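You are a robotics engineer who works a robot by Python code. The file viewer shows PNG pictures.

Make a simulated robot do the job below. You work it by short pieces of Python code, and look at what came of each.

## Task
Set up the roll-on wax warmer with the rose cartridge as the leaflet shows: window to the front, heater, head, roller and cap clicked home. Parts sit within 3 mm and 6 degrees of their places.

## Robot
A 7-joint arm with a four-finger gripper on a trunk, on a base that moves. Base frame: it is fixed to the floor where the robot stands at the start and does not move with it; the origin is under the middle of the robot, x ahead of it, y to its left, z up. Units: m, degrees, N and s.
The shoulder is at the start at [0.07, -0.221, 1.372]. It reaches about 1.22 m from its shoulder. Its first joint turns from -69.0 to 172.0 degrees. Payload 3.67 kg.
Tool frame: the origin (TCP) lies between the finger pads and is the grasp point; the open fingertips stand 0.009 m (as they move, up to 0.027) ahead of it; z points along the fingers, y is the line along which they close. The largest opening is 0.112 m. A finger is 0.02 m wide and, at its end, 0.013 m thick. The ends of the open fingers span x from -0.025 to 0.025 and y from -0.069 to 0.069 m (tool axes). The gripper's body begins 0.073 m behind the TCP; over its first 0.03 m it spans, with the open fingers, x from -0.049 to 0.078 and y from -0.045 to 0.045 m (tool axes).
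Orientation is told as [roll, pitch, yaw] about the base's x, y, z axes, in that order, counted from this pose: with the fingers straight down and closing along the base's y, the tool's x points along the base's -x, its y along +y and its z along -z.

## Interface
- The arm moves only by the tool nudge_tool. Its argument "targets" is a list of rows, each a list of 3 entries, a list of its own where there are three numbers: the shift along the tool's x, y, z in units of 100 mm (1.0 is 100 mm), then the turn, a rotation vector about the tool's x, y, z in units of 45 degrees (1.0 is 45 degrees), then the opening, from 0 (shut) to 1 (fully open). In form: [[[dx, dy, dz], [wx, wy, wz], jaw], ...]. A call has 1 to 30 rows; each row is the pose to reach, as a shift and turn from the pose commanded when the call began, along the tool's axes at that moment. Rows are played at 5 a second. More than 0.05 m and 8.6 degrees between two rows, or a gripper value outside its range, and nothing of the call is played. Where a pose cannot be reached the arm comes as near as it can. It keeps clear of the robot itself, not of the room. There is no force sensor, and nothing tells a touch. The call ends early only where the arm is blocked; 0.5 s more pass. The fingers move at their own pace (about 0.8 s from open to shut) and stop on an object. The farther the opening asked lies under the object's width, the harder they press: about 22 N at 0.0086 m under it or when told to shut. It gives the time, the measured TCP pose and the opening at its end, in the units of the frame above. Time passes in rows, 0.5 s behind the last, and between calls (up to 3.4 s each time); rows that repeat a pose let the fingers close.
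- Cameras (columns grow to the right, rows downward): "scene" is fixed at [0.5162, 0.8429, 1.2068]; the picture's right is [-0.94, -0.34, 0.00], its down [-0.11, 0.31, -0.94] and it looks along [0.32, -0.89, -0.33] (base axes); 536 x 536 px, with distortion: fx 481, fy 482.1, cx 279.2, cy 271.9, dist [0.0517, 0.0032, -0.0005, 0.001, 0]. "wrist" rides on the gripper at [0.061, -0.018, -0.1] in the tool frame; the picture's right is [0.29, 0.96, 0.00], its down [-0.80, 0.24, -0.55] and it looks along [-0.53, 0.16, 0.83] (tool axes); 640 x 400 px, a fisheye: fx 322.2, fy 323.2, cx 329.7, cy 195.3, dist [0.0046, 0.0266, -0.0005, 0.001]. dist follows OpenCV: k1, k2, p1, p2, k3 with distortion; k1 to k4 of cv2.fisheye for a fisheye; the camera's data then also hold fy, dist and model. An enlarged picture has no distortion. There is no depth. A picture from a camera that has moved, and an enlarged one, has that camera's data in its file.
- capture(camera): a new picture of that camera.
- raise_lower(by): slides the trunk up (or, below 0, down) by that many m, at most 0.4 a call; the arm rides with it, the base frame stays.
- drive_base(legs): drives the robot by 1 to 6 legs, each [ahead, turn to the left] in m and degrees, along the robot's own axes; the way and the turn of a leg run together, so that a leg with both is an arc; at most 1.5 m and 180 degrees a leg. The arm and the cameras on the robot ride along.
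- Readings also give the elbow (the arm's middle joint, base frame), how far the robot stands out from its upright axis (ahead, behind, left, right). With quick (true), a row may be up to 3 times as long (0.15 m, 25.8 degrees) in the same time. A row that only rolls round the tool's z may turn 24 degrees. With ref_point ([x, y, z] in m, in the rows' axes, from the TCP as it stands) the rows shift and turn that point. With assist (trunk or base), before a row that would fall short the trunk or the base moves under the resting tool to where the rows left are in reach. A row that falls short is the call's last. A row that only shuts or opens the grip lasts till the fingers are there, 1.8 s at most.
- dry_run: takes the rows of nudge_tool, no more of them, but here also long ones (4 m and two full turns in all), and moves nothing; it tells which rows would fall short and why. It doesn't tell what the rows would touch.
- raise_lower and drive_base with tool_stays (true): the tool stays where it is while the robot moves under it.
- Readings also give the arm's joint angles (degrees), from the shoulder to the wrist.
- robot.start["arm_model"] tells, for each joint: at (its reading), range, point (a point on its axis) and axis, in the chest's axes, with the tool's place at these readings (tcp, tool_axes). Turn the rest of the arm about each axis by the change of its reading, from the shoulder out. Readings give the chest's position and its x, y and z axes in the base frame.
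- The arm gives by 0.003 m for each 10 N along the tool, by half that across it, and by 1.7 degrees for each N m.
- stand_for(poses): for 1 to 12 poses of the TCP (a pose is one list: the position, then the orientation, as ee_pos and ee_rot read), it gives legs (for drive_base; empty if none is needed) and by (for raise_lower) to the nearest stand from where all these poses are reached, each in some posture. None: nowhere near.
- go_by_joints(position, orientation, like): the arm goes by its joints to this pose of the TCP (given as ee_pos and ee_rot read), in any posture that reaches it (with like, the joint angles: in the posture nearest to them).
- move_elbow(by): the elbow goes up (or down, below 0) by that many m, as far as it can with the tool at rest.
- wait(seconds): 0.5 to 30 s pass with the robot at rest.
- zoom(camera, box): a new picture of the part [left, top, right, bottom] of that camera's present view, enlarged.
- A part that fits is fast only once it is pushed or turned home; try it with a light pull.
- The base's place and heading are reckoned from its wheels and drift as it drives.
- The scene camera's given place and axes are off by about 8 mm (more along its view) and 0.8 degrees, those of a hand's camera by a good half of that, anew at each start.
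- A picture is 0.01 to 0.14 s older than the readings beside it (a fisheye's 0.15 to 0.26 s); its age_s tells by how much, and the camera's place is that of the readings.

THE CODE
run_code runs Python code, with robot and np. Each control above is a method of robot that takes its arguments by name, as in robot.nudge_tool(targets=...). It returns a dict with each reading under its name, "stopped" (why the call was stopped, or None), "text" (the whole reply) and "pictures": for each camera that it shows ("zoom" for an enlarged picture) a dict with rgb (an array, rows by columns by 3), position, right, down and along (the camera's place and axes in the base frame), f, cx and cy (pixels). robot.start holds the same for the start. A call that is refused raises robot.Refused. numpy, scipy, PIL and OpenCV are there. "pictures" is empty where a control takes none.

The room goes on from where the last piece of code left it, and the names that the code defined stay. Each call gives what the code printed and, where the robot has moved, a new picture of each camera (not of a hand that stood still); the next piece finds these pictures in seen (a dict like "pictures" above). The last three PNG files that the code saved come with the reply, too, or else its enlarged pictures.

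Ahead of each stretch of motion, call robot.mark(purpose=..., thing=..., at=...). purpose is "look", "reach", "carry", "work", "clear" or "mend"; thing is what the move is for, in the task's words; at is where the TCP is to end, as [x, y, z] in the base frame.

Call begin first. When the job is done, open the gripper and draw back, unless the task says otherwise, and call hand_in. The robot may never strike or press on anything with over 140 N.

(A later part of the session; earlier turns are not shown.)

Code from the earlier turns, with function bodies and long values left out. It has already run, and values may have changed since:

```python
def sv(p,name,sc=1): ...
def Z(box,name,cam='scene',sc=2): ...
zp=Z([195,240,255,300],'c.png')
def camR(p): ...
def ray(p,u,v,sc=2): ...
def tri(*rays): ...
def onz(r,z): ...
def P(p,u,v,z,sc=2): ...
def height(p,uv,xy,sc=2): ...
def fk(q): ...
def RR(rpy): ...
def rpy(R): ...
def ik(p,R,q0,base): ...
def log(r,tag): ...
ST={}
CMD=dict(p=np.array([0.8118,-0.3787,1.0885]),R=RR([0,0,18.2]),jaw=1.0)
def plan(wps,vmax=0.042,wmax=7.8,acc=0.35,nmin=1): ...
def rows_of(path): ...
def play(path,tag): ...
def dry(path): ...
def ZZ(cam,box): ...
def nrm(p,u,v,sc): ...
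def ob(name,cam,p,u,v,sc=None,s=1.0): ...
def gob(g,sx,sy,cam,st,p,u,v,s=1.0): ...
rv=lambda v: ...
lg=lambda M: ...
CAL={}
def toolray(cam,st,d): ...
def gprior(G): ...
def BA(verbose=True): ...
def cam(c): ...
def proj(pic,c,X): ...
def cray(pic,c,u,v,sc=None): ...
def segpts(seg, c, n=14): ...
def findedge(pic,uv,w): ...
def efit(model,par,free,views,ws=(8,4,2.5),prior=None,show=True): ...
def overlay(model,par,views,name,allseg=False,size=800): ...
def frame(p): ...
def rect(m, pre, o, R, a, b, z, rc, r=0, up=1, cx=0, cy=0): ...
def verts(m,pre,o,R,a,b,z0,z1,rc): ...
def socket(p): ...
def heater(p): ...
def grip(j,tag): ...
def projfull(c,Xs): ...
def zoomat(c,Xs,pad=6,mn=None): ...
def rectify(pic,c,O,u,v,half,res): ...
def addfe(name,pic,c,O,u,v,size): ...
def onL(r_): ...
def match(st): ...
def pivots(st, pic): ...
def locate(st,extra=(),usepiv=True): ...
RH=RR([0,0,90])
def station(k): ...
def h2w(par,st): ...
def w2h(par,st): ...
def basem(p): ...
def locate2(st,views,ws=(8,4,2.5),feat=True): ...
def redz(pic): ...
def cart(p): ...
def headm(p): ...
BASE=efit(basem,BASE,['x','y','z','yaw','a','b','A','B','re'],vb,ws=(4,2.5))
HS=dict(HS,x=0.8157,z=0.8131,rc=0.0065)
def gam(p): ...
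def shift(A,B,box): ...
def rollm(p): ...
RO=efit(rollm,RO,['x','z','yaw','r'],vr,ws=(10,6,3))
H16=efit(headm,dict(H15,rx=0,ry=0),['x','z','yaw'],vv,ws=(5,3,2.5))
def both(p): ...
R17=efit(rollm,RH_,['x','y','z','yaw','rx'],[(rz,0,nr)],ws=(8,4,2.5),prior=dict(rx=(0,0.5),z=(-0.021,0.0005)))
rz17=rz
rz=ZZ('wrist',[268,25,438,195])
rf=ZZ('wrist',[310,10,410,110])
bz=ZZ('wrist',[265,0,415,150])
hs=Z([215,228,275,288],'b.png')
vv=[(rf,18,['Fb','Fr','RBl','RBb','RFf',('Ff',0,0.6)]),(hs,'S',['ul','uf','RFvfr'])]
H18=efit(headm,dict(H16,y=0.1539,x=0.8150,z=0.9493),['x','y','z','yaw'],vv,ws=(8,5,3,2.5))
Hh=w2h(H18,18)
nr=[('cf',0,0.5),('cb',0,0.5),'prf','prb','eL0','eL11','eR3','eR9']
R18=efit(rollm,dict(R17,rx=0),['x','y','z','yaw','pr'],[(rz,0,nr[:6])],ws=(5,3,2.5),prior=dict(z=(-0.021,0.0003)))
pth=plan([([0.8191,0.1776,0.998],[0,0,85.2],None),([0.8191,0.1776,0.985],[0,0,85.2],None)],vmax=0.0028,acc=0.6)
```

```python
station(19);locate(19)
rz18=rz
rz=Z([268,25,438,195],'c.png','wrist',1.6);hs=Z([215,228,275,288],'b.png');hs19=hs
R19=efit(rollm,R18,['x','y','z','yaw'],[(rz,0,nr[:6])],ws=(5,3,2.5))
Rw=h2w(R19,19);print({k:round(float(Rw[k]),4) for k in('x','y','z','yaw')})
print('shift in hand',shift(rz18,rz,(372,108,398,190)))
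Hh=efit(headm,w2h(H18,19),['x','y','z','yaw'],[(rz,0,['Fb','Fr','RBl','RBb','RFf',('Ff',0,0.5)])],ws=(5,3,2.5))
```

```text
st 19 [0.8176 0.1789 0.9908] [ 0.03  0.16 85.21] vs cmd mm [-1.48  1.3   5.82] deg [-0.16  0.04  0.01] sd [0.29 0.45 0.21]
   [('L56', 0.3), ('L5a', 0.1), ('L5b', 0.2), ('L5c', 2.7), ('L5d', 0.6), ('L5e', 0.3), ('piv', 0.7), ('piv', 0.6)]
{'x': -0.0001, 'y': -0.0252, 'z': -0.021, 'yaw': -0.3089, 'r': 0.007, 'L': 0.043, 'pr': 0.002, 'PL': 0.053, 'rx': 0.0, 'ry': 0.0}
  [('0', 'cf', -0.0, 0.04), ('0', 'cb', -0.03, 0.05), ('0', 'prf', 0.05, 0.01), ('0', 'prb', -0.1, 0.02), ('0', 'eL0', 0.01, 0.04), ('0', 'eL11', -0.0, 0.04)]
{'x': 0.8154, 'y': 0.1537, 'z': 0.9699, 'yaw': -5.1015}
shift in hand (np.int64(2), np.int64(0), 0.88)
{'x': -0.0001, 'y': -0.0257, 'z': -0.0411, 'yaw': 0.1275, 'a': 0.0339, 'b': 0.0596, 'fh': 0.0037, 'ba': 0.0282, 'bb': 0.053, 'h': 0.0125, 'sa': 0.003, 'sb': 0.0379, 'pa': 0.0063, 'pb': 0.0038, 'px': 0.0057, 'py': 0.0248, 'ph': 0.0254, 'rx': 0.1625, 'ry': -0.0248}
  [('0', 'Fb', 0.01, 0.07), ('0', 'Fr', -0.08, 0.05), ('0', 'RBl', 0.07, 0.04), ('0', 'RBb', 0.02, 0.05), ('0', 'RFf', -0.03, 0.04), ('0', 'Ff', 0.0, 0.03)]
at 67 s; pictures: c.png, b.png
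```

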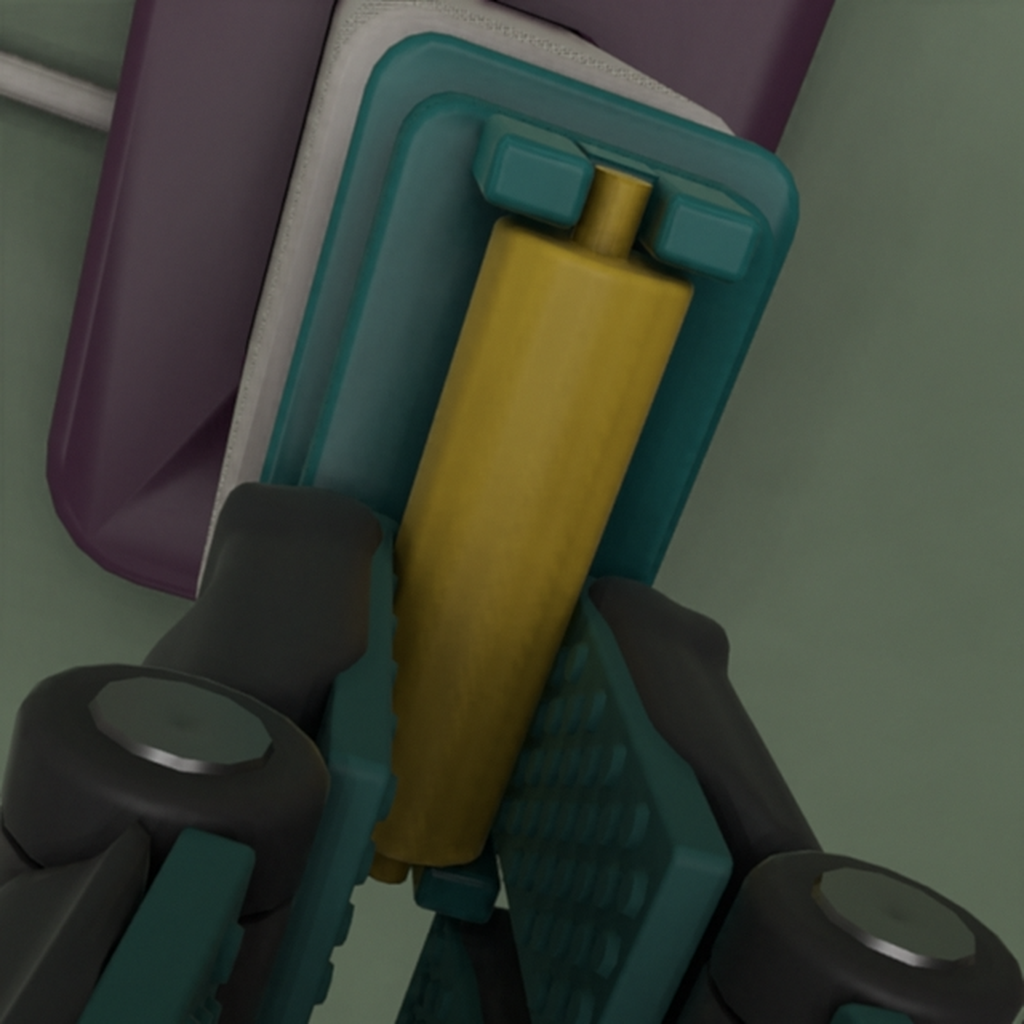

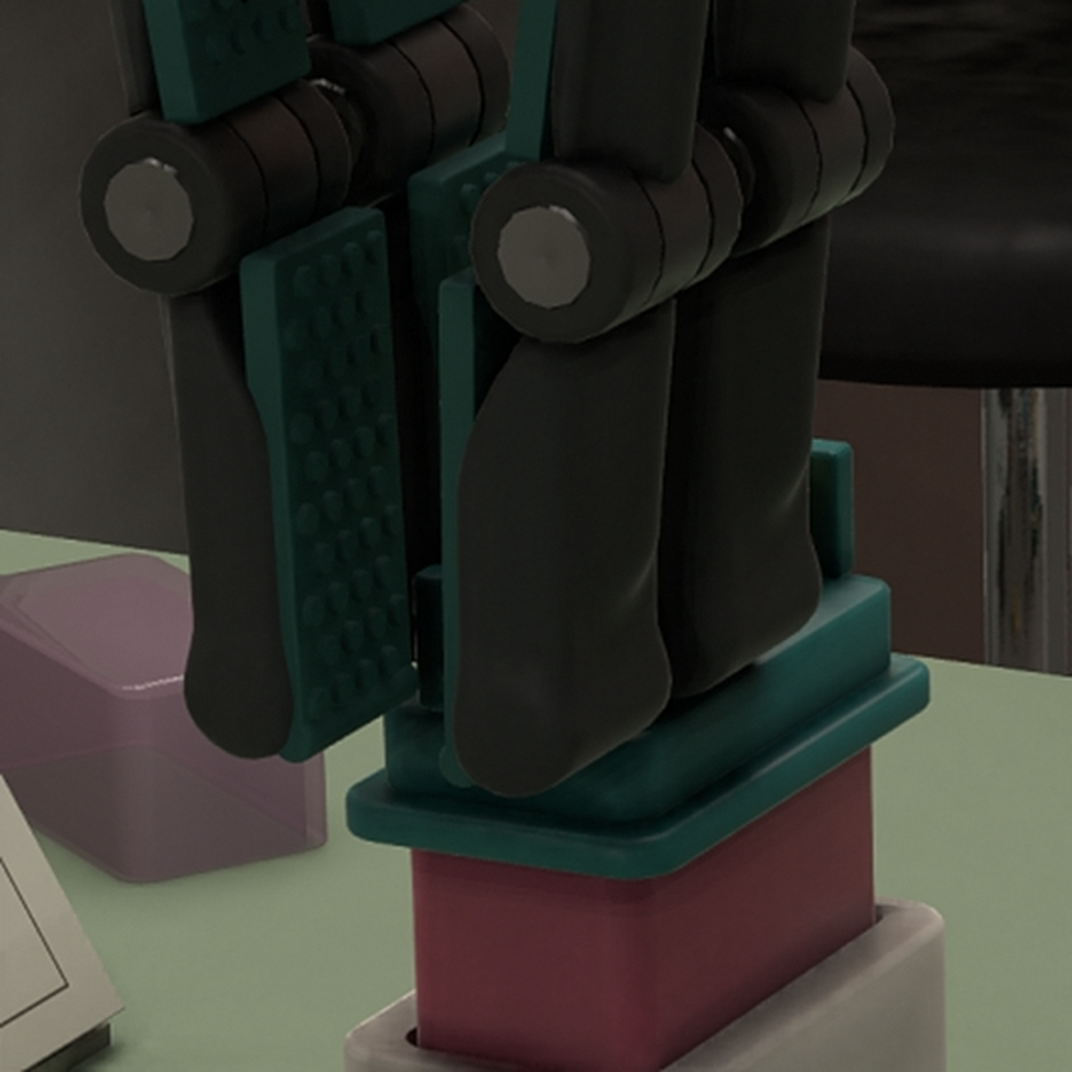

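```python
robot.mark(purpose='work',thing='roller',at=[0.8175,0.179,0.993])
r=play(plan([([0.8191,0.1776,0.992],[0,0,85.2],None)],vmax=0.005,acc=0.6),'pull roller')
hs=Z([215,228,275,288],'b.png')
print('head',shift(hs19,hs,(165,395,300,440)),'hand',shift(hs19,hs,(240,95,310,160)))
def capm(p):
    m={};o,R=frame(p)
    rect(m,'t',o,R,p['a'],p['b'],p['h'],p['rc'],p['re']);rect(m,'u',o,R,p['a'],p['b'],0,p['rc'],0.0003,-1)
    verts(m,'v',o,R,p['a'],p['b'],0.002,p['h']-0.003,p['rc']);return m
c1=ST[1]['cap']
T_=[onz(cray(c1,1,*q),0.8295) for q in[(262,552),(690,450),(762,622),(343,722)]];print(T_)
print(tri(cray(zp,'S',492,403),cray(c1,1,513,587)))
```

```text
pull roller t 67.9 pos [0.8181, 0.1772, 0.9939] rot [0.2, 0.0, 85.4] w 0.0137 q [128.0, -8.5, 12.2, 109.8, -13.8, -18.4, -39.7] stopped None base [0.169, 0.0231, 18.4] chest [0.1684, 0.0254, 1.3704]
  cmd [0.8191 0.1776 0.992 ] [ 0.   0.  85.2] diff mm [-1.  -0.4  1.9]
head (np.int64(-1), np.int64(-6), 1.0) hand (np.int64(-1), np.int64(-8), 0.99)
[array([ 1.0651, -0.2437,  0.8295]), array([ 1.0196, -0.2087,  0.8295]), array([ 1.0387, -0.183 ,  0.8295]), array([ 1.0852, -0.218 ,  0.8295])]
(array([ 1.0519, -0.2135,  0.8297]), [8.09739277448428e-05, 8.097392774497527e-05])
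at 68 s; pictures: scene, wrist, b.png
```

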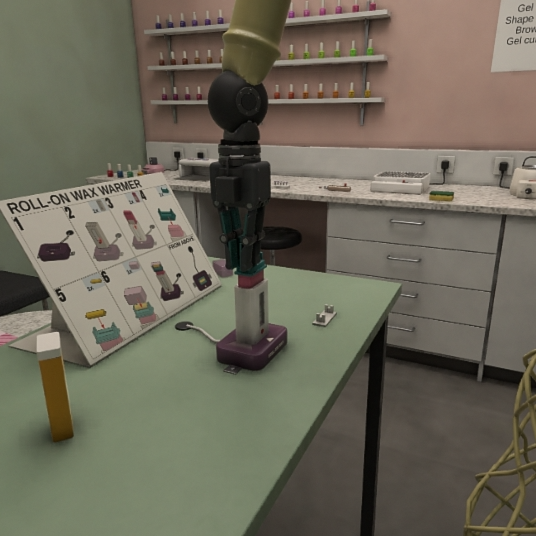

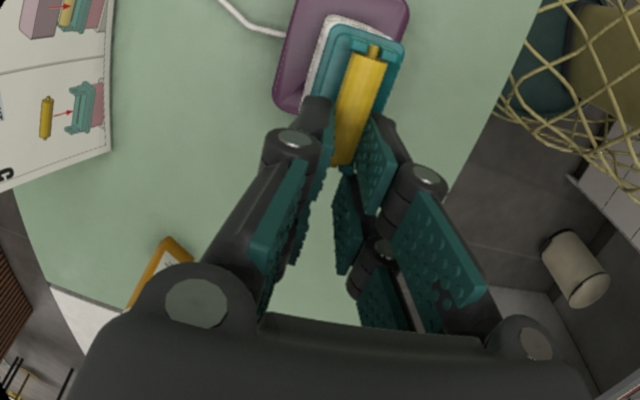

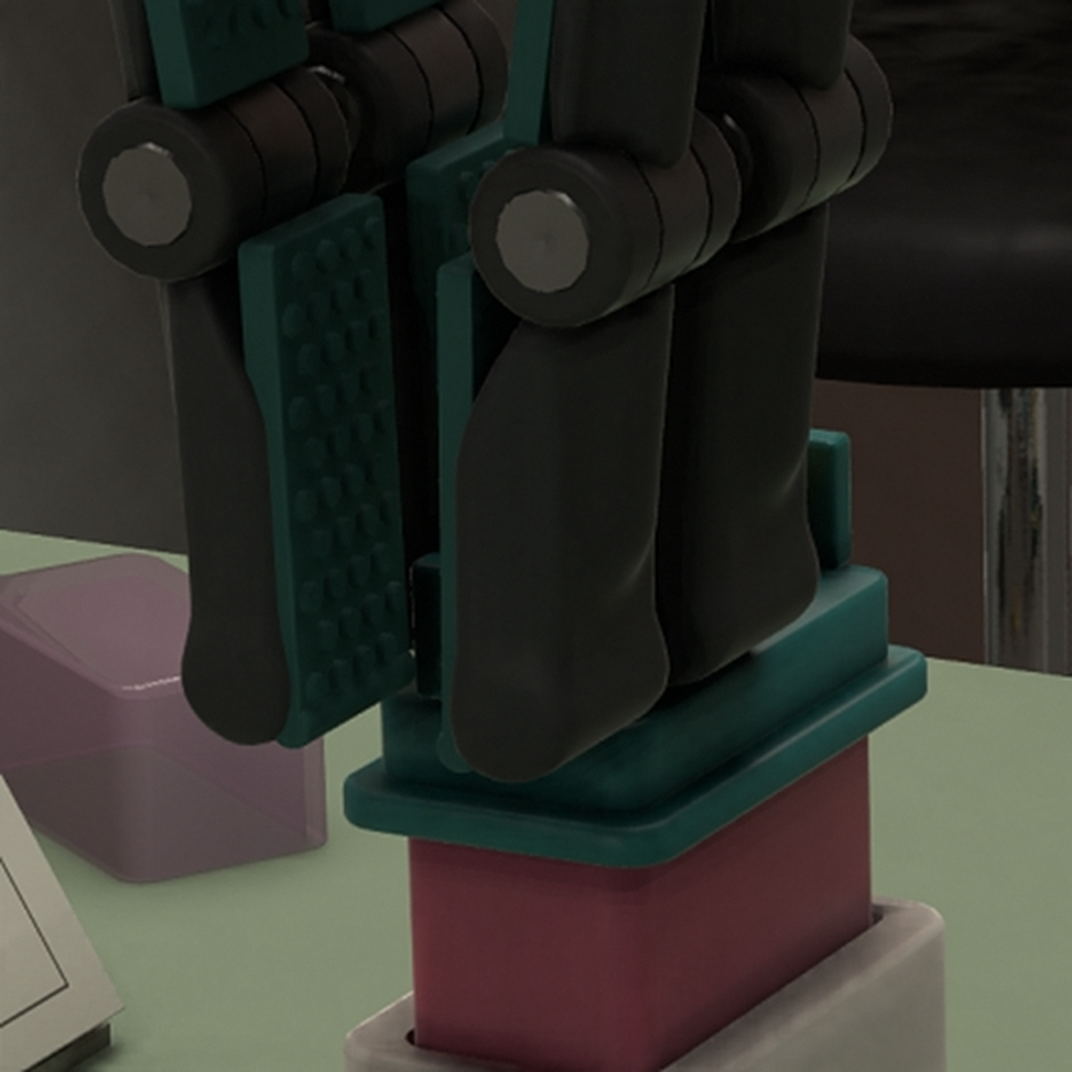

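```python
CP=dict(x=1.052,y=-0.2135,z=0.7992,yaw=52.4,a=0.0325,b=0.058,h=0.0305,rc=0.004,re=0.001)
vp=[(zp,'S',['tb','tr','vfl',('ul',0,1),('ub',0.55,1)]),(c1,1,['uf','tb','tr','vfr','vbl'])]
overlay(capm,CP,vp,'a.png',True)
LA=np.array([1.009,-0.124,0.80]);LT=np.array([1.157,-0.137,1.06]);LB=np.array([1.045,0.285,0.80])
LG=np.array([LA+(LT-LA)*a+(LB-LA)*b for a in np.linspace(0,1,40) for b in np.linspace(0,1,50)])
GP=np.array([[x,y,z] for x in(-0.025,0.025) for y in(-0.05,0.05) for z in(0.027,-0.03)]+[[x,y,z] for x in(-0.049,0.03) for y in(-0.045,0.045) for z in(-0.073,-0.14)]+[[x,y,z] for x in(0.06,0.1) for y in(-0.04,0.0) for z in(-0.09,-0.14)]+[[0.055*np.cos(a),0.055*np.sin(a),-0.22] for a in np.arange(8)*0.785]+[[x,y,0.045] for x in(-0.03,0.03) for y in(-0.017,0.017)])
def clear(path): return [round(float(np.linalg.norm((p+GP@R.T)[:,None]-LG[None],axis=2).min()),3) for p,R,j in path]
save=dict(CMD);CMD['p']=np.array([0.8191,0.1776,0.9893]);CMD['jaw']=0.33
pth=plan([([0.8191,0.1765,1.012],[0,0,85.2],0.33),([0.84,0.11,1.03],[0,0,91],0.38),([0.955,-0.15,0.975],[0,0,128],0.5),([1.04,-0.211,0.91],[0,0,141],0.5),([1.0545,-0.2142,0.872],[0,0,142.4],0.5)],vmax=0.04,acc=0.17)
CMD.update(save)
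print([(p[0].round(3)) for p in pth]);print(clear(pth))
dry(pth)
```

```text
[array([0.819, 0.178, 0.993]), array([0.819, 0.177, 1.003]), array([0.82 , 0.172, 1.017]), array([0.827, 0.151, 1.025]), array([0.836, 0.123, 1.029]), array([0.848, 0.088, 1.03 ]), array([0.86 , 0.051, 1.027]), array([0.873, 0.014, 1.022]), array([ 0.887, -0.022,  1.015]), array([ 0.902, -0.058,  1.007]), array([ 0.918, -0.093,  0.997]), array([ 0.937, -0.126,  0.986]), array([ 0.96 , -0.155,  0.972]), array([ 0.987, -0.179,  0.957]), array([ 1.013, -0.197,  0.939]), array([ 1.033, -0.208,  0.92 ]), array([ 1.045, -0.212,  0.9  ]), array([ 1.051, -0.214,  0.885]), array([ 1.054, -0.214,  0.875]), array([ 1.054, -0.214,  0.872])]
[0.226, 0.231, 0.237, 0.233, 0.224, 0.21, 0.194, 0.176, 0.158, 0.139, 0.117, 0.094, 0.069, 0.05, 0.042, 0.029, 0.03, 0.032, 0.03, 0.03]
20 every row is in reach
at 68 s; pictures: scene, wrist, a.png
```

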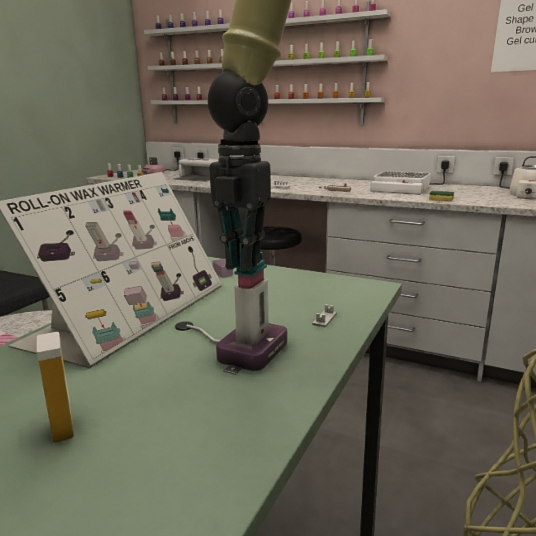

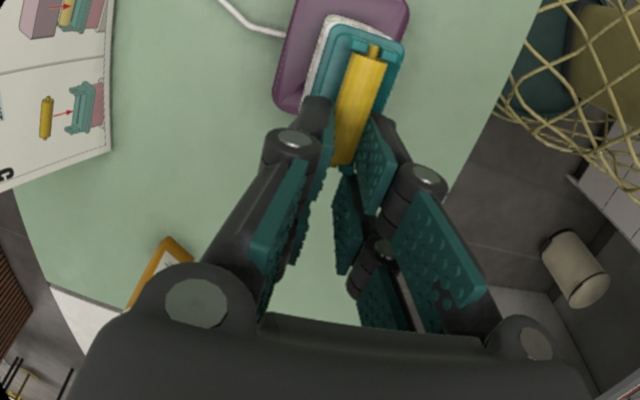

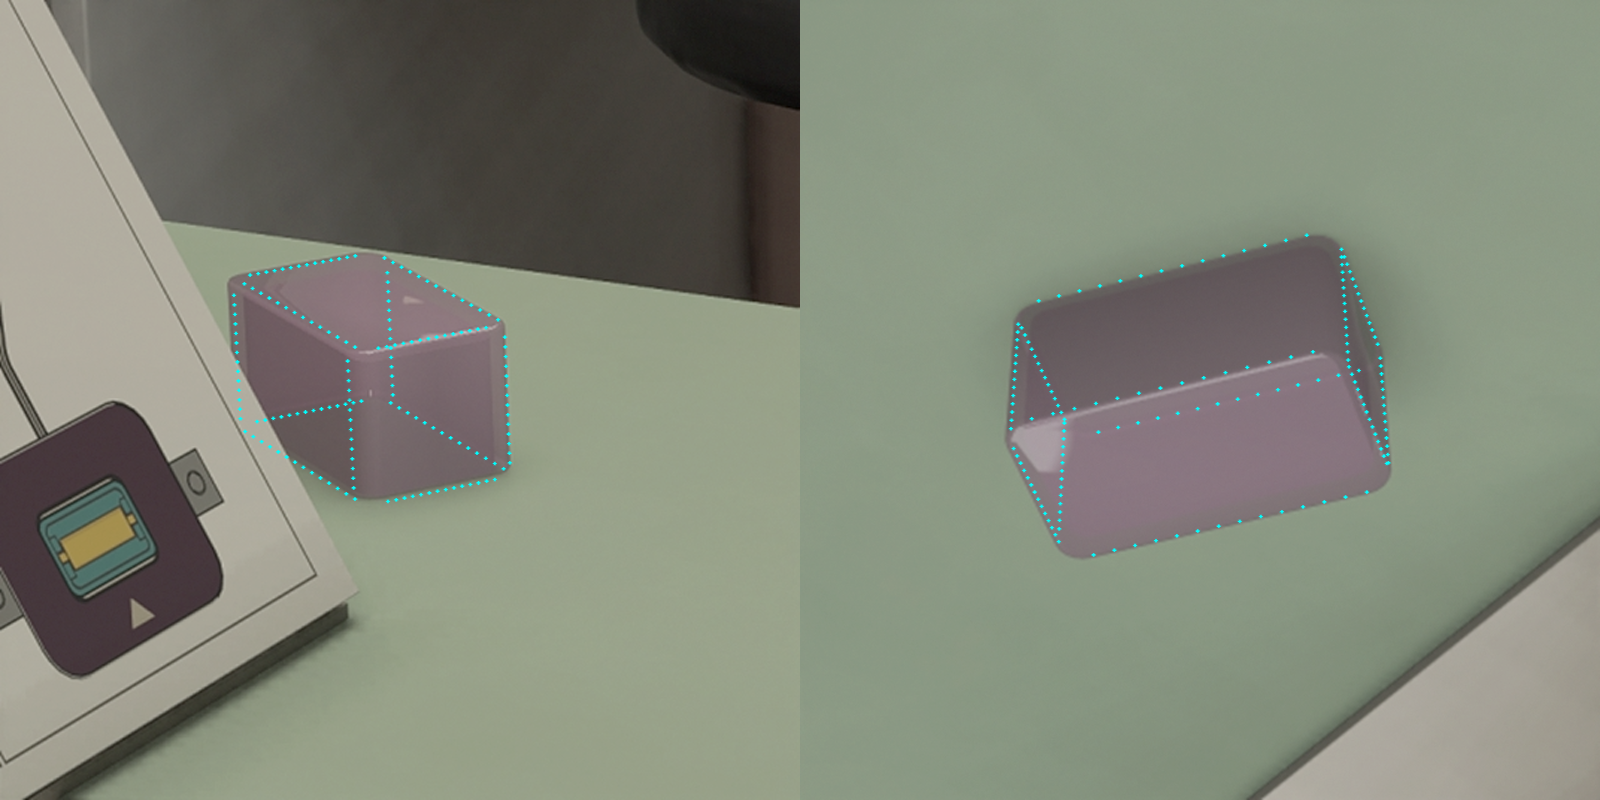

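```python
CP=efit(capm,dict(CP,b=0.0592,a=0.0335,z=0.7996,h=0.0302,x=1.0523,y=-0.2138),['x','y','z','yaw','a','b','h'],vp,ws=(5,3,2.5))
robot.mark(purpose='clear',thing='roller',at=[0.8175,0.178,1.015])
r=play([(np.array([0.8191,0.1776,0.9892]),CMD['R'],0.0)]+[(np.array([0.8191,0.1776,0.9892]),CMD['R'],0.33)]*2,'release roller')
robot.mark(purpose='reach',thing='cap',at=[1.052,-0.214,0.84])
pth=plan([([0.8191,0.1765,1.014],[0,0,85.2],0.33),([0.84,0.11,1.032],[0,0,91],0.38),([0.945,-0.16,0.975],[0,0,128],0.5),([1.036,-0.218,0.91],[0,0,141],0.5),([1.0545,-0.2145,0.872],[0,0,142.4],0.5)],vmax=0.04,acc=0.15)
print(min(clear(pth)))
r=play(pth,'above cap')
```

```text
{'x': 1.0524, 'y': -0.2135, 'z': 0.7999, 'yaw': 52.4504, 'a': 0.0331, 'b': 0.0591, 'h': 0.0299, 'rc': 0.004, 're': 0.001}
  [('S', 'tb', -0.44, 0.27), ('S', 'tr', -0.23, 0.03), ('S', 'vfl', 0.06, 0.07), ('S', 'ul', -0.06, 0.02), ('S', 'ub', 0.0, 0.0), ('1', 'uf', 0.13, 0.04), ('1', 'tb', 0.06, 0.03), ('1', 'tr', -0.01, 0.05), ('1', 'vfr', 0.05, 0.05), ('1', 'vbl', 0.06, 0.05)]
release roller t 68.8 pos [0.8168, 0.1788, 0.991] rot [0.2, 0.0, 85.4] w 0.0369 q [127.8, -8.5, 12.1, 109.8, -13.9, -18.2, -39.7] stopped None base [0.169, 0.0231, 18.4] chest [0.1683, 0.0254, 1.3706]
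  cmd [0.8191 0.1776 0.9892] [ 0.   0.  85.2] diff mm [-2.3  1.2  1.8]
0.031
above cap t 73.3 pos [1.0517, -0.2145, 0.873] rot [0.0, 0.1, 142.4] w 0.0556 q [109.9, 36.9, 12.4, 82.8, -46.8, -33.6, -114.0] stopped None base [0.169, 0.0231, 18.4] chest [0.1694, 0.0249, 1.3711]
  cmd [ 1.0545 -0.2145  0.872 ] [  0.    0.  142.4] diff mm [-2.8  0.   1. ]
at 73 s; pictures: scene, wrist
```

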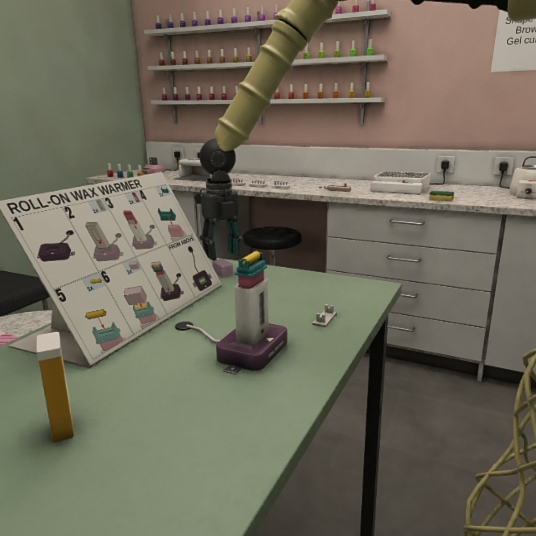

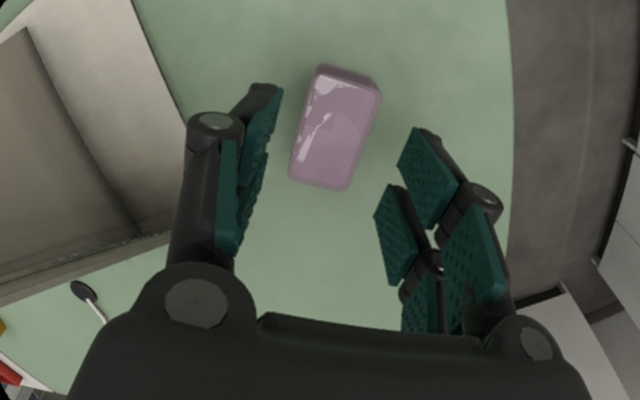

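```python
station(20);locate(20)
cz=ZZ('wrist',[265,58,403,196])
nc=['ur','tf','tb','tl','vfr','vbr']
locate2(20,[(cz,capm(CP),nc)],ws=(10,6,3))
CP=efit(capm,CP,['x','y','z','yaw','a','b','h','rc'],[(zp,'S',['tr','vfl','ul']),vp[1],(cz,20,nc)],ws=(4,2.5))
print({k:round(float(v),4) for k,v in w2h(CP,20).items()})
overlay(capm,CP,[(cz,20,nc)],'a.png',False,1000)
hs=Z([222,235,282,295],'b.png');hs20=hs
vv=[(hs,'S',['ul','uf','RFr','RFvfr','LBvbl'])]
H20=efit(headm,H18,['x','z','yaw'],vv,ws=(5,3,2.5))
R20=efit(rollm,dict(RO,x=H20['x'],y=H20['y'],z=0.9699,yaw=H20['yaw'],pr=0.002,L=0.0436),['x','z'],[(hs,'S',[('cb',0.1,0.8),('cf',0.2,0.7),'eL0','eR0'])],ws=(5,3,2.5))
overlay(rollm,R20,vv,'c.png',True)
```

```text
st 20 [ 1.0523 -0.2137  0.8734] [  0.04   0.11 142.4 ] vs cmd mm [-2.25  0.79  1.4 ] deg [-0.1  -0.06  0.  ] sd [0.5  0.88 0.32]
   [('piv', 0.5), ('piv', 0.2)]
st 20 [ 1.0523 -0.2139  0.8734] [  0.02   0.14 142.47] vs cmd mm [-2.17  0.61  1.41] deg [-0.1  -0.1   0.07] sd [0.11 0.11 0.2 ]
   ([0.7, 0.2], [('ur', 0.08, 0.06), ('tf', -0.06, 0.03), ('tb', -0.08, 0.09), ('tl', -0.03, 0.16), ('vfr', 0.22, 0.15), ('vbr', 0.08, 0.12)])
{'x': 1.0524, 'y': -0.2135, 'z': 0.7999, 'yaw': 52.3599, 'a': 0.0331, 'b': 0.059, 'h': 0.03, 'rc': 0.0038, 're': 0.001}
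  [('S', 'tr', -0.08, 0.05), ('S', 'vfl', 0.07, 0.05), ('S', 'ul', -0.07, 0.03), ('1', 'uf', 0.16, 0.05), ('1', 'tb', 0.14, 0.05), ('1', 'tr', -0.01, 0.06), ('1', 'vfr', 0.0, 0.04), ('1', 'vbl', 0.05, 0.04), ('20', 'ur', 0.03, 0.05), ('20', 'tf', -0.05, 0.05), ('20', 'tb', -0.09, 0.06), ('20', 'tl', 0.04, 0.14), ('20', 'vfr', 0.15, 0.12), ('20', 'vbr', 0.02, 0.11)]
{'x': 0.0004, 'y': 0.0004, 'z': -0.0735, 'yaw': -0.1053, 'a': 0.0331, 'b': 0.059, 'h': 0.03, 'rc': 0.0038, 're': 0.001, 'rx': 0.1376, 'ry': -0.0167}
{'x': 0.8148, 'y': 0.1536, 'z': 0.9492, 'yaw': -5.3335, 'a': 0.0339, 'b': 0.0596, 'fh': 0.0037, 'ba': 0.0282, 'bb': 0.053, 'h': 0.0125, 'sa': 0.003, 'sb': 0.0379, 'pa': 0.0063, 'pb': 0.0038, 'px': 0.0057, 'py': 0.0248, 'ph': 0.0254, 'rx': 0.0, 'ry': 0.0}
  [('S', 'ul', 0.05, 0.05), ('S', 'uf', 0.09, 0.1), ('S', 'RFr', -0.09, 0.04), ('S', 'RFvfr', 0.01, 0.06), ('S', 'LBvbl', 0.04, 0.03)]
{'x': 0.8152, 'y': 0.1536, 'z': 0.9705, 'yaw': -5.3335, 'r': 0.007, 'L': 0.0436, 'pr': 0.002, 'PL': 0.053}
  [('S', 'cb', -0.04, 0.06), ('S', 'cf', 0.05, 0.04), ('S', 'eL0', 0.09, 0.18), ('S', 'eR0', -0.07, 0.08)]
at 73 s; pictures: a.png, b.png, c.png
```

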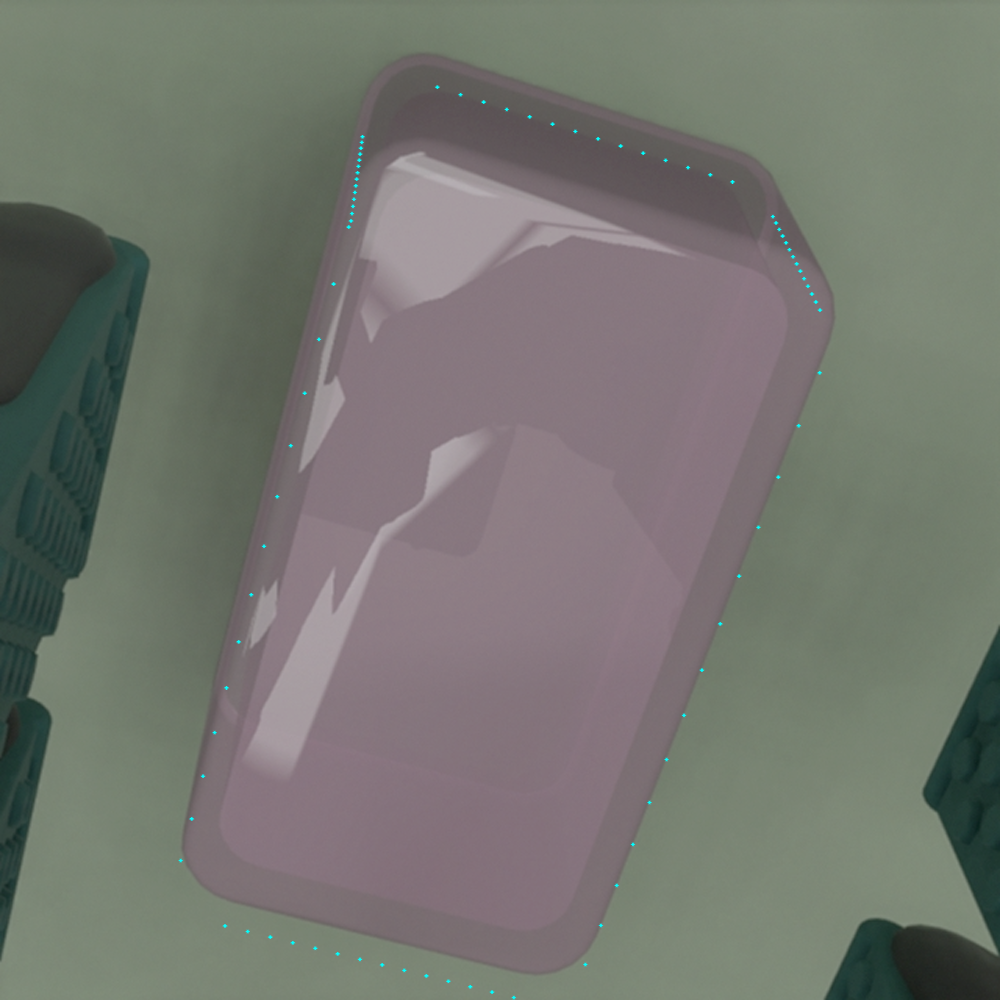

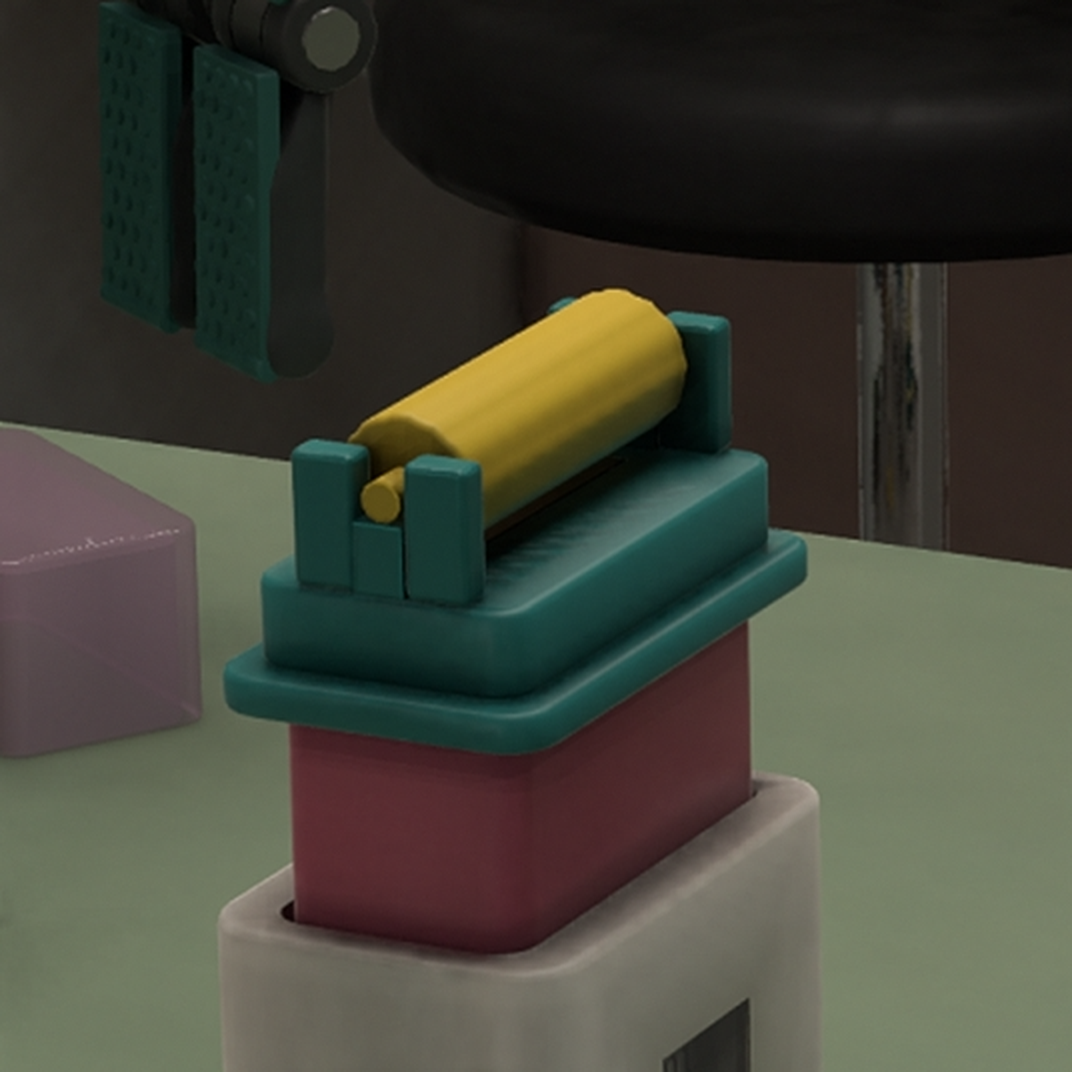

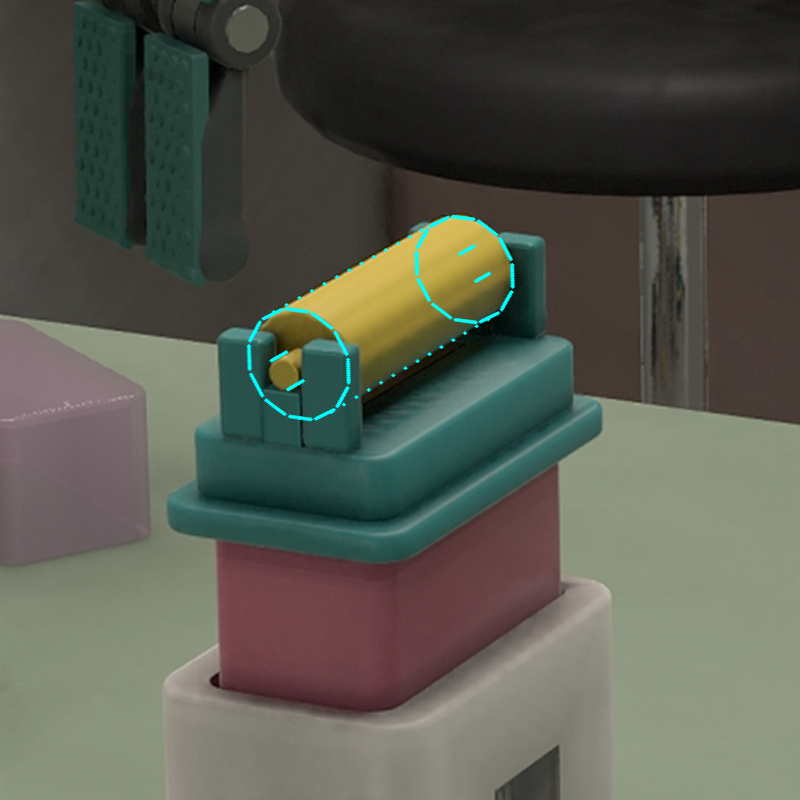

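```python
CPh=dict(w2h(CP,20),rx=0,ry=0);CPh['y']-=0.002
CPh=efit(capm,CPh,['x','y','z','yaw','a','b'],[(cz,0,nc)],ws=(8,5,3,2.5),prior=dict(z=(-0.0737,0.0005)))
overlay(capm,CPh,[(cz,0,nc)],'a.png',False,1000)
```

```text
{'x': 0.0012, 'y': -0.0039, 'z': -0.0685, 'yaw': 0.0661, 'a': 0.0319, 'b': 0.0568, 'h': 0.03, 'rc': 0.0038, 're': 0.001, 'rx': 0.0, 'ry': 0.0}
  [('0', 'ur', -0.04, 0.01), ('0', 'tf', 0.05, 0.02), ('0', 'tb', -0.02, 0.06), ('0', 'tl', 0.0, 0.01), ('0', 'vfr', -0.08, 0.02), ('0', 'vbr', 0.05, 0.1)]
at 73 s; pictures: a.png
```

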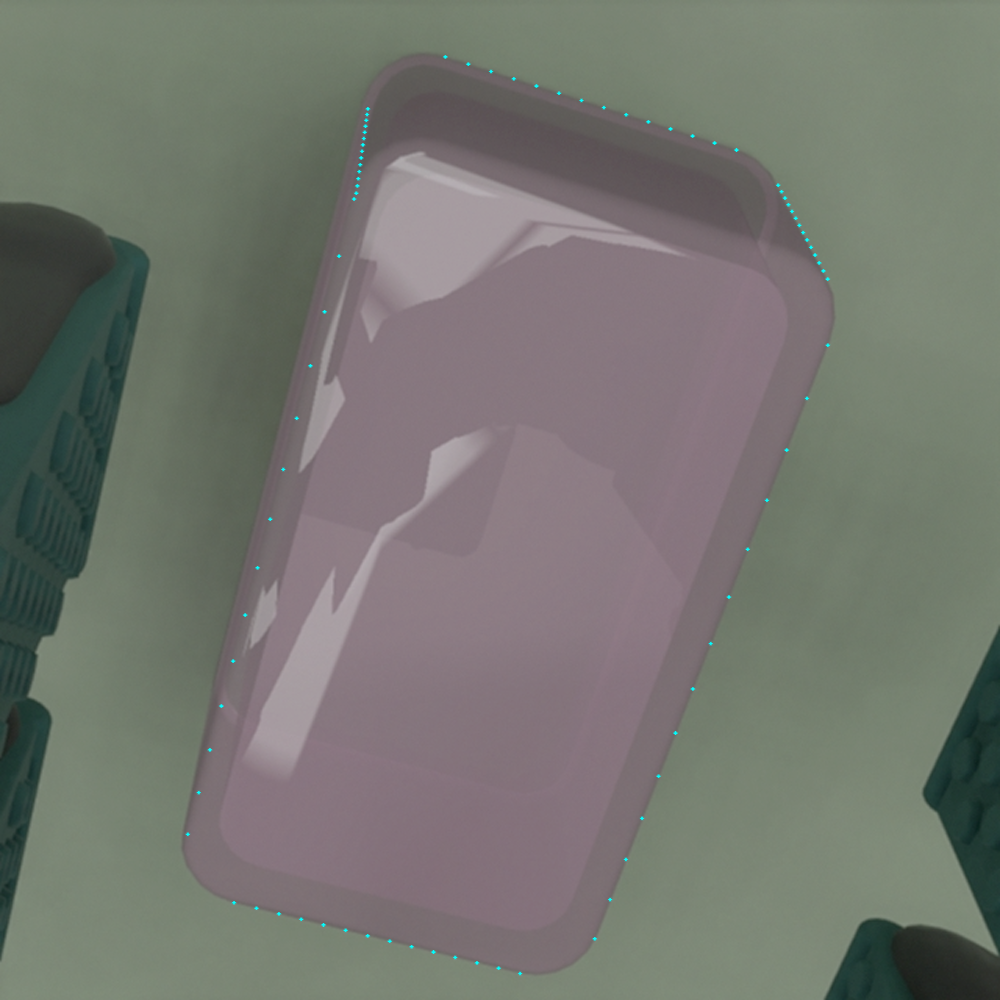

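```python
CPh.update(a=0.0331,b=0.059,z=-0.0737,y=-0.0018,x=0.0005)
CPh=efit(capm,CPh,['x','y','z','yaw'],[(cz,0,nc)],ws=(6,3,2.5))
CPh2=efit(capm,dict(CPh,z=-0.0737),['x','y','yaw','a','b','rc'],[(cz,0,nc)],ws=(4,2.5))
p,R=CAL['T'][20];print(R@RH.T@np.array([CPh['x'],CPh['y'],0]))
```

```text
{'x': 0.0004, 'y': -0.0018, 'z': -0.0737, 'yaw': 0.0412, 'a': 0.0331, 'b': 0.059, 'h': 0.03, 'rc': 0.0038, 're': 0.001, 'rx': 0.0, 'ry': 0.0}
  [('0', 'ur', -0.09, 0.01), ('0', 'tf', 0.06, 0.03), ('0', 'tb', 0.0, 0.06), ('0', 'tl', 0.0, 0.01), ('0', 'vfr', -0.22, 0.01), ('0', 'vbr', 0.05, 0.11)]
{'x': 0.0004, 'y': -0.0019, 'z': -0.0737, 'yaw': -0.0177, 'a': 0.0331, 'b': 0.0591, 'h': 0.03, 'rc': 0.0046, 're': 0.001, 'rx': 0.0, 'ry': 0.0}
  [('0', 'ur', 0.0, 0.02), ('0', 'tf', 0.01, 0.04), ('0', 'tb', -0.01, 0.07), ('0', 'tl', -0.0, 0.02), ('0', 'vfr', -0.02, 0.02), ('0', 'vbr', 0.04, 0.12)]
[ 0.0017 -0.0008  0.    ]
at 73 s; pictures: none, as the robot has not moved
```

```python
CP.update(a=0.0331,b=0.0591,rc=0.0046)
robot.mark(purpose='reach',thing='cap',at=[1.054,-0.2147,0.8365])
pth=plan([([1.0560,-0.2152,0.858],[0,0,142.4],0.48),([1.0562,-0.2153,0.8352],[0,0,142.4],0.46)],vmax=0.014,acc=0.3)
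pth+=[(pth[-1][0],pth[-1][1],0.0)]*2
r=play(pth,'grip cap')
```

```text
grip cap t 75.6 pos [1.0546, -0.2146, 0.8365] rot [0.3, -0.3, 142.4] w 0.0339 q [105.4, 36.6, 14.2, 79.6, -46.1, -32.8, -115.2] stopped None base [0.169, 0.0231, 18.4] chest [0.1694, 0.025, 1.3711]
  cmd [ 1.0562 -0.2153  0.8352] [  0.    0.  142.4] diff mm [-1.6  0.7  1.3]
at 76 s; pictures: scene, wrist
```

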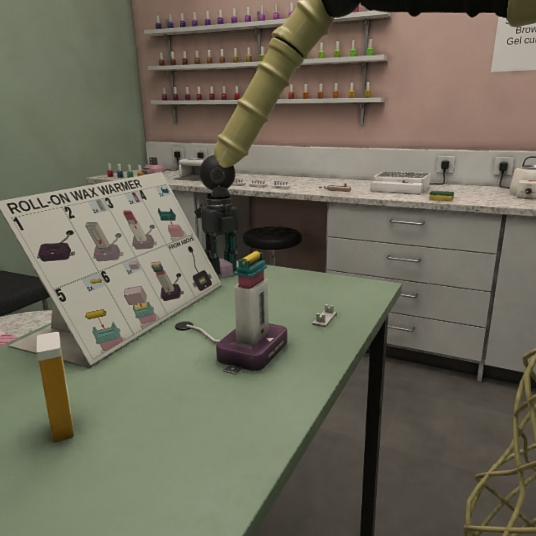

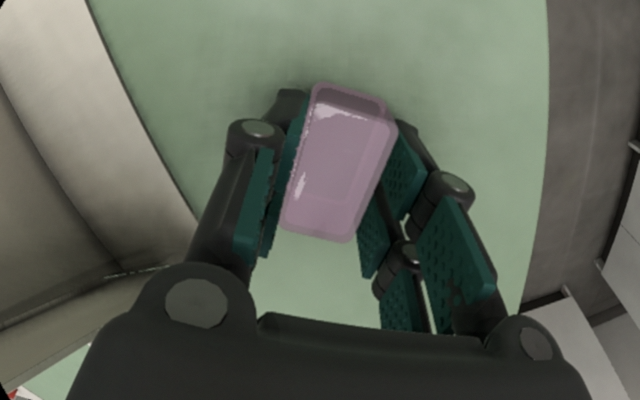

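```python
station(21)
cz=ZZ('wrist',[252,74,427,249]);cz21=cz
nc=['ur','tf','tb','tl','vfr']
C21=efit(capm,dict(CP,x=0,y=0,z=-0.0367,yaw=0,rx=0,ry=0),['x','y','z','yaw'],[(cz,0,nc)],ws=(8,4,2.5))
overlay(capm,C21,[(cz,0,nc)],'a.png',False,900)
assert abs(C21['x'])<0.001 and abs(C21['y'])<0.0015 and abs(C21['z']+0.0367)<0.002
tx,ty=0.8149-C21['x']+0.0017,0.1535-C21['y']-0.001
robot.mark(purpose='carry',thing='cap',at=[0.8149,0.1535,1.019])
pth=plan([([1.054,-0.2165,0.862],[0,0,142.4],None),([1.02,-0.215,0.925],[0,0,139],None),([0.935,-0.14,0.995],[0,0,125],None),([0.832,0.105,1.042],[0,0,91],None),([tx+0.0006,ty-0.003,1.034],[0,0,85.1],None),([tx,ty,1.018],[0,0,84.8],None)],vmax=0.036,acc=0.13)
print(min(clear(pth)),[(p[0].round(3)) for p in pth])
r=play(pth,'cap over head')
```

```text
{'x': 0.0002, 'y': -0.0008, 'z': -0.0344, 'yaw': -0.1224, 'a': 0.0331, 'b': 0.0591, 'h': 0.03, 'rc': 0.0046, 're': 0.001, 'rx': 0.0, 'ry': 0.0}
  [('0', 'ur', -0.0, 0.07), ('0', 'tf', 0.06, 0.03), ('0', 'tb', -0.02, 0.08), ('0', 'tl', -0.03, 0.05), ('0', 'vfr', -0.03, 0.07)]
Traceback (most recent call last):
  File "code81", line 7, in <module>
    assert abs(C21['x'])<0.001 and abs(C21['y'])<0.0015 and abs(C21['z']+0.0367)<0.002
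           ^^^^^^^^^^^^^^^^^^^^^^^^^^^^^^^^^^^^^^^^^^^^^^^^^^^^^^^^^^^^^^^^^^^^^^^^^^^
AssertionError
at 76 s; pictures: a.png
```

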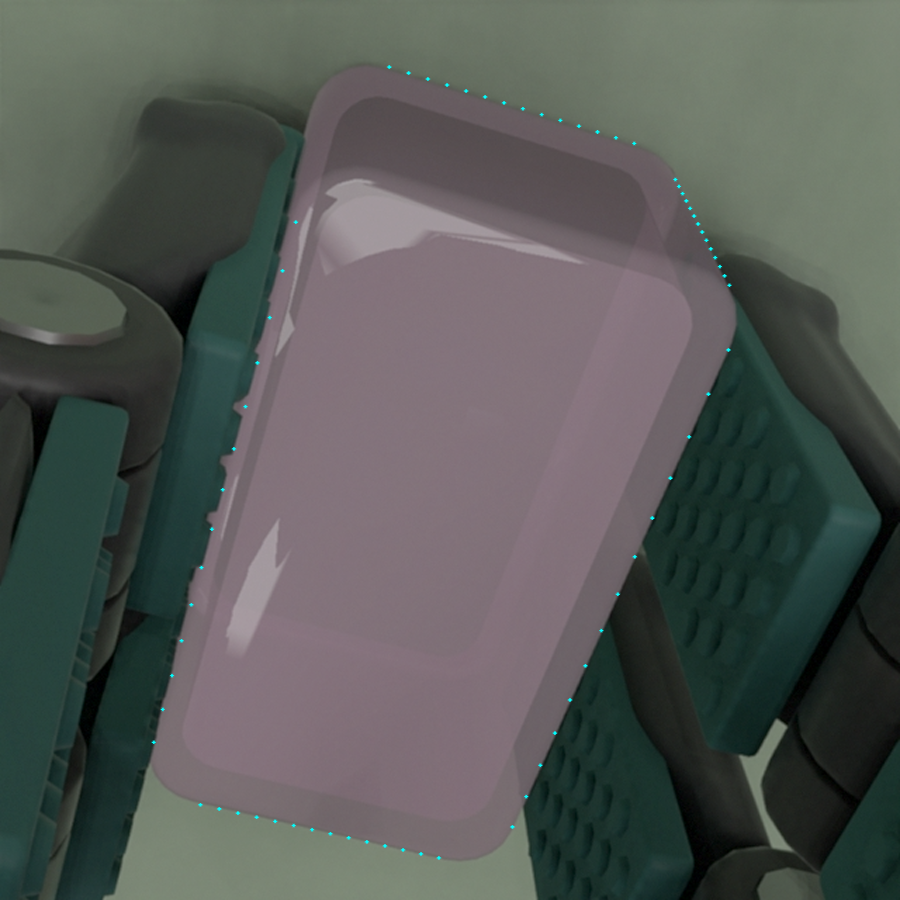

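```python
C21b=efit(capm,dict(C21,z=-0.0365,y=0),['x','y','yaw','a','b'],[(cz,0,nc)],ws=(6,4,2.5))
tx,ty=0.8149+0.0017,0.1535-0.001
robot.mark(purpose='carry',thing='cap',at=[0.8149,0.1535,1.019])
pth=plan([([1.054,-0.2165,0.862],[0,0,142.4],None),([1.02,-0.215,0.925],[0,0,139],None),([0.935,-0.14,0.995],[0,0,125],None),([0.832,0.105,1.042],[0,0,91],None),([tx+0.0006,ty-0.003,1.034],[0,0,85.1],None),([tx,ty,1.018],[0,0,84.8],None)],vmax=0.036,acc=0.13)
print(min(clear(pth)),[(p[0].round(3)) for p in pth])
r=play(pth,'cap over head')
```

```text
{'x': -0.0002, 'y': 0.0004, 'z': -0.0365, 'yaw': 0.0397, 'a': 0.0339, 'b': 0.0601, 'h': 0.03, 'rc': 0.0046, 're': 0.001, 'rx': 0.0, 'ry': 0.0}
  [('0', 'ur', 0.02, 0.07), ('0', 'tf', -0.01, 0.06), ('0', 'tb', 0.05, 0.11), ('0', 'tl', -0.0, 0.06), ('0', 'vfr', -0.0, 0.07)]
0.032 [array([ 1.056, -0.215,  0.838]), array([ 1.056, -0.216,  0.844]), array([ 1.055, -0.216,  0.856]), array([ 1.052, -0.216,  0.871]), array([ 1.044, -0.216,  0.89 ]), array([ 1.031, -0.216,  0.911]), array([ 1.013, -0.213,  0.934]), array([ 0.99 , -0.2  ,  0.955]), array([ 0.968, -0.179,  0.973]), array([ 0.947, -0.155,  0.988]), array([ 0.927, -0.128,  1.   ]), array([ 0.91 , -0.099,  1.01 ]), array([ 0.895, -0.068,  1.018]), array([ 0.882, -0.036,  1.026]), array([ 0.87 , -0.004,  1.032]), array([0.858, 0.029, 1.037]), array([0.847, 0.061, 1.04 ]), array([0.838, 0.089, 1.042]), array([0.829, 0.112, 1.042]), array([0.823, 0.132, 1.04 ]), array([0.818, 0.146, 1.036]), array([0.817, 0.152, 1.027]), array([0.817, 0.152, 1.02 ]), array([0.817, 0.152, 1.018])]
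cap over head t 80.7 pos [0.8138, 0.154, 1.0184] rot [0.2, 0.2, 85.1] w 0.0339 q [131.1, -6.5, 11.7, 112.7, -14.4, -19.0, -40.6] stopped None base [0.169, 0.0231, 18.4] chest [0.1683, 0.025, 1.3722]
  cmd [0.8166 0.1525 1.018 ] [ 0.   0.  84.8] diff mm [-2.8  1.5  0.4]
at 81 s; pictures: scene, wrist
```

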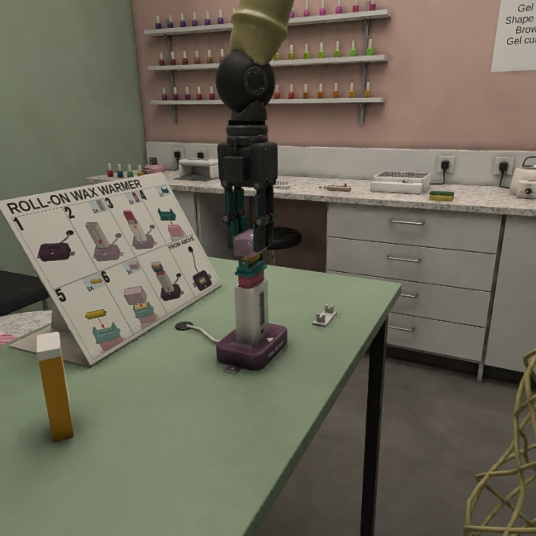

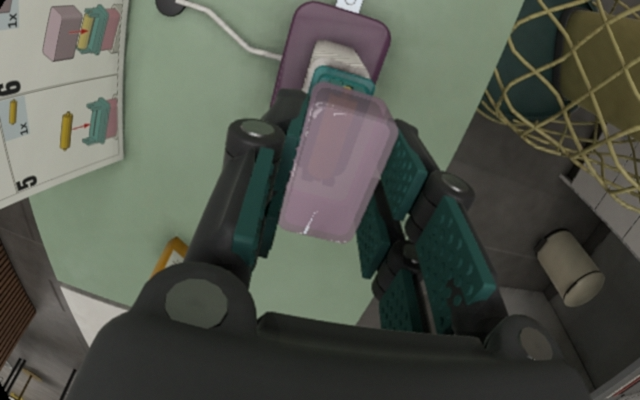

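```python
station(22);locate(22)
bz=ZZ('wrist',[262,0,402,140]);cz=ZZ('wrist',[252,74,427,249]);cf=ZZ('wrist',[298,45,388,135]);hs=Z([219,222,279,282],'b.png')
locate2(22,[(bz,basem(BASE),['ur',('tf',0,0.45),('ub',0,0.55)])],ws=(6,4,2.5))
Cw=h2w(C21b,22);print({k:round(float(v),4) for k,v in Cw.items()})
vv=[(cz,22,['ur','tf','tl','vfr']),(hs,'S',['ul','vbl','tb'])]
overlay(capm,Cw,vv,'a.png',True)
vh=[(cf,22,['Fr',('Fb',0,0.2)]),(hs,'S',['ul','uf','RFvfr','LBvbl'])]
overlay(headm,H20,vh,'c.png',True)
```

```text
st 22 [0.815  0.154  1.0187] [ 0.03  0.13 84.97] vs cmd mm [-1.63  1.49  0.71] deg [-0.12  0.05  0.17] sd [0.29 0.46 0.22]
   [('Larr', 0.5), ('Lcap', 2.1), ('L56', 0.5), ('L5', 0.7), ('L1x', 1.0), ('L5a', 0.7), ('L5b', 0.5), ('L5c', 0.8), ('L5d', 0.2), ('L5e', 1.1), ('piv', 1.5), ('piv', 0.3)]
st 22 [0.8148 0.1542 1.0189] [ 0.01  0.25 84.98] vs cmd mm [-1.76  1.74  0.94] deg [-0.25  0.03  0.18] sd [0.17 0.31 0.18]
   ([0.3, 0.9, 0.3, 0.5, 0.6, 0.4, 0.3, 0.5, 0.1, 0.6, 1.9, 0.7], [('ur', 0.01, 0.03), ('tf', -0.22, 0.04), ('ub', 0.18, 0.06)])
{'x': 0.8146, 'y': 0.1545, 'z': 0.9824, 'yaw': -4.9819, 'a': 0.0339, 'b': 0.0601, 'h': 0.03, 'rc': 0.0046, 're': 0.001, 'rx': -0.2495, 'ry': 0.0118}
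at 81 s; pictures: b.png, a.png, c.png
```

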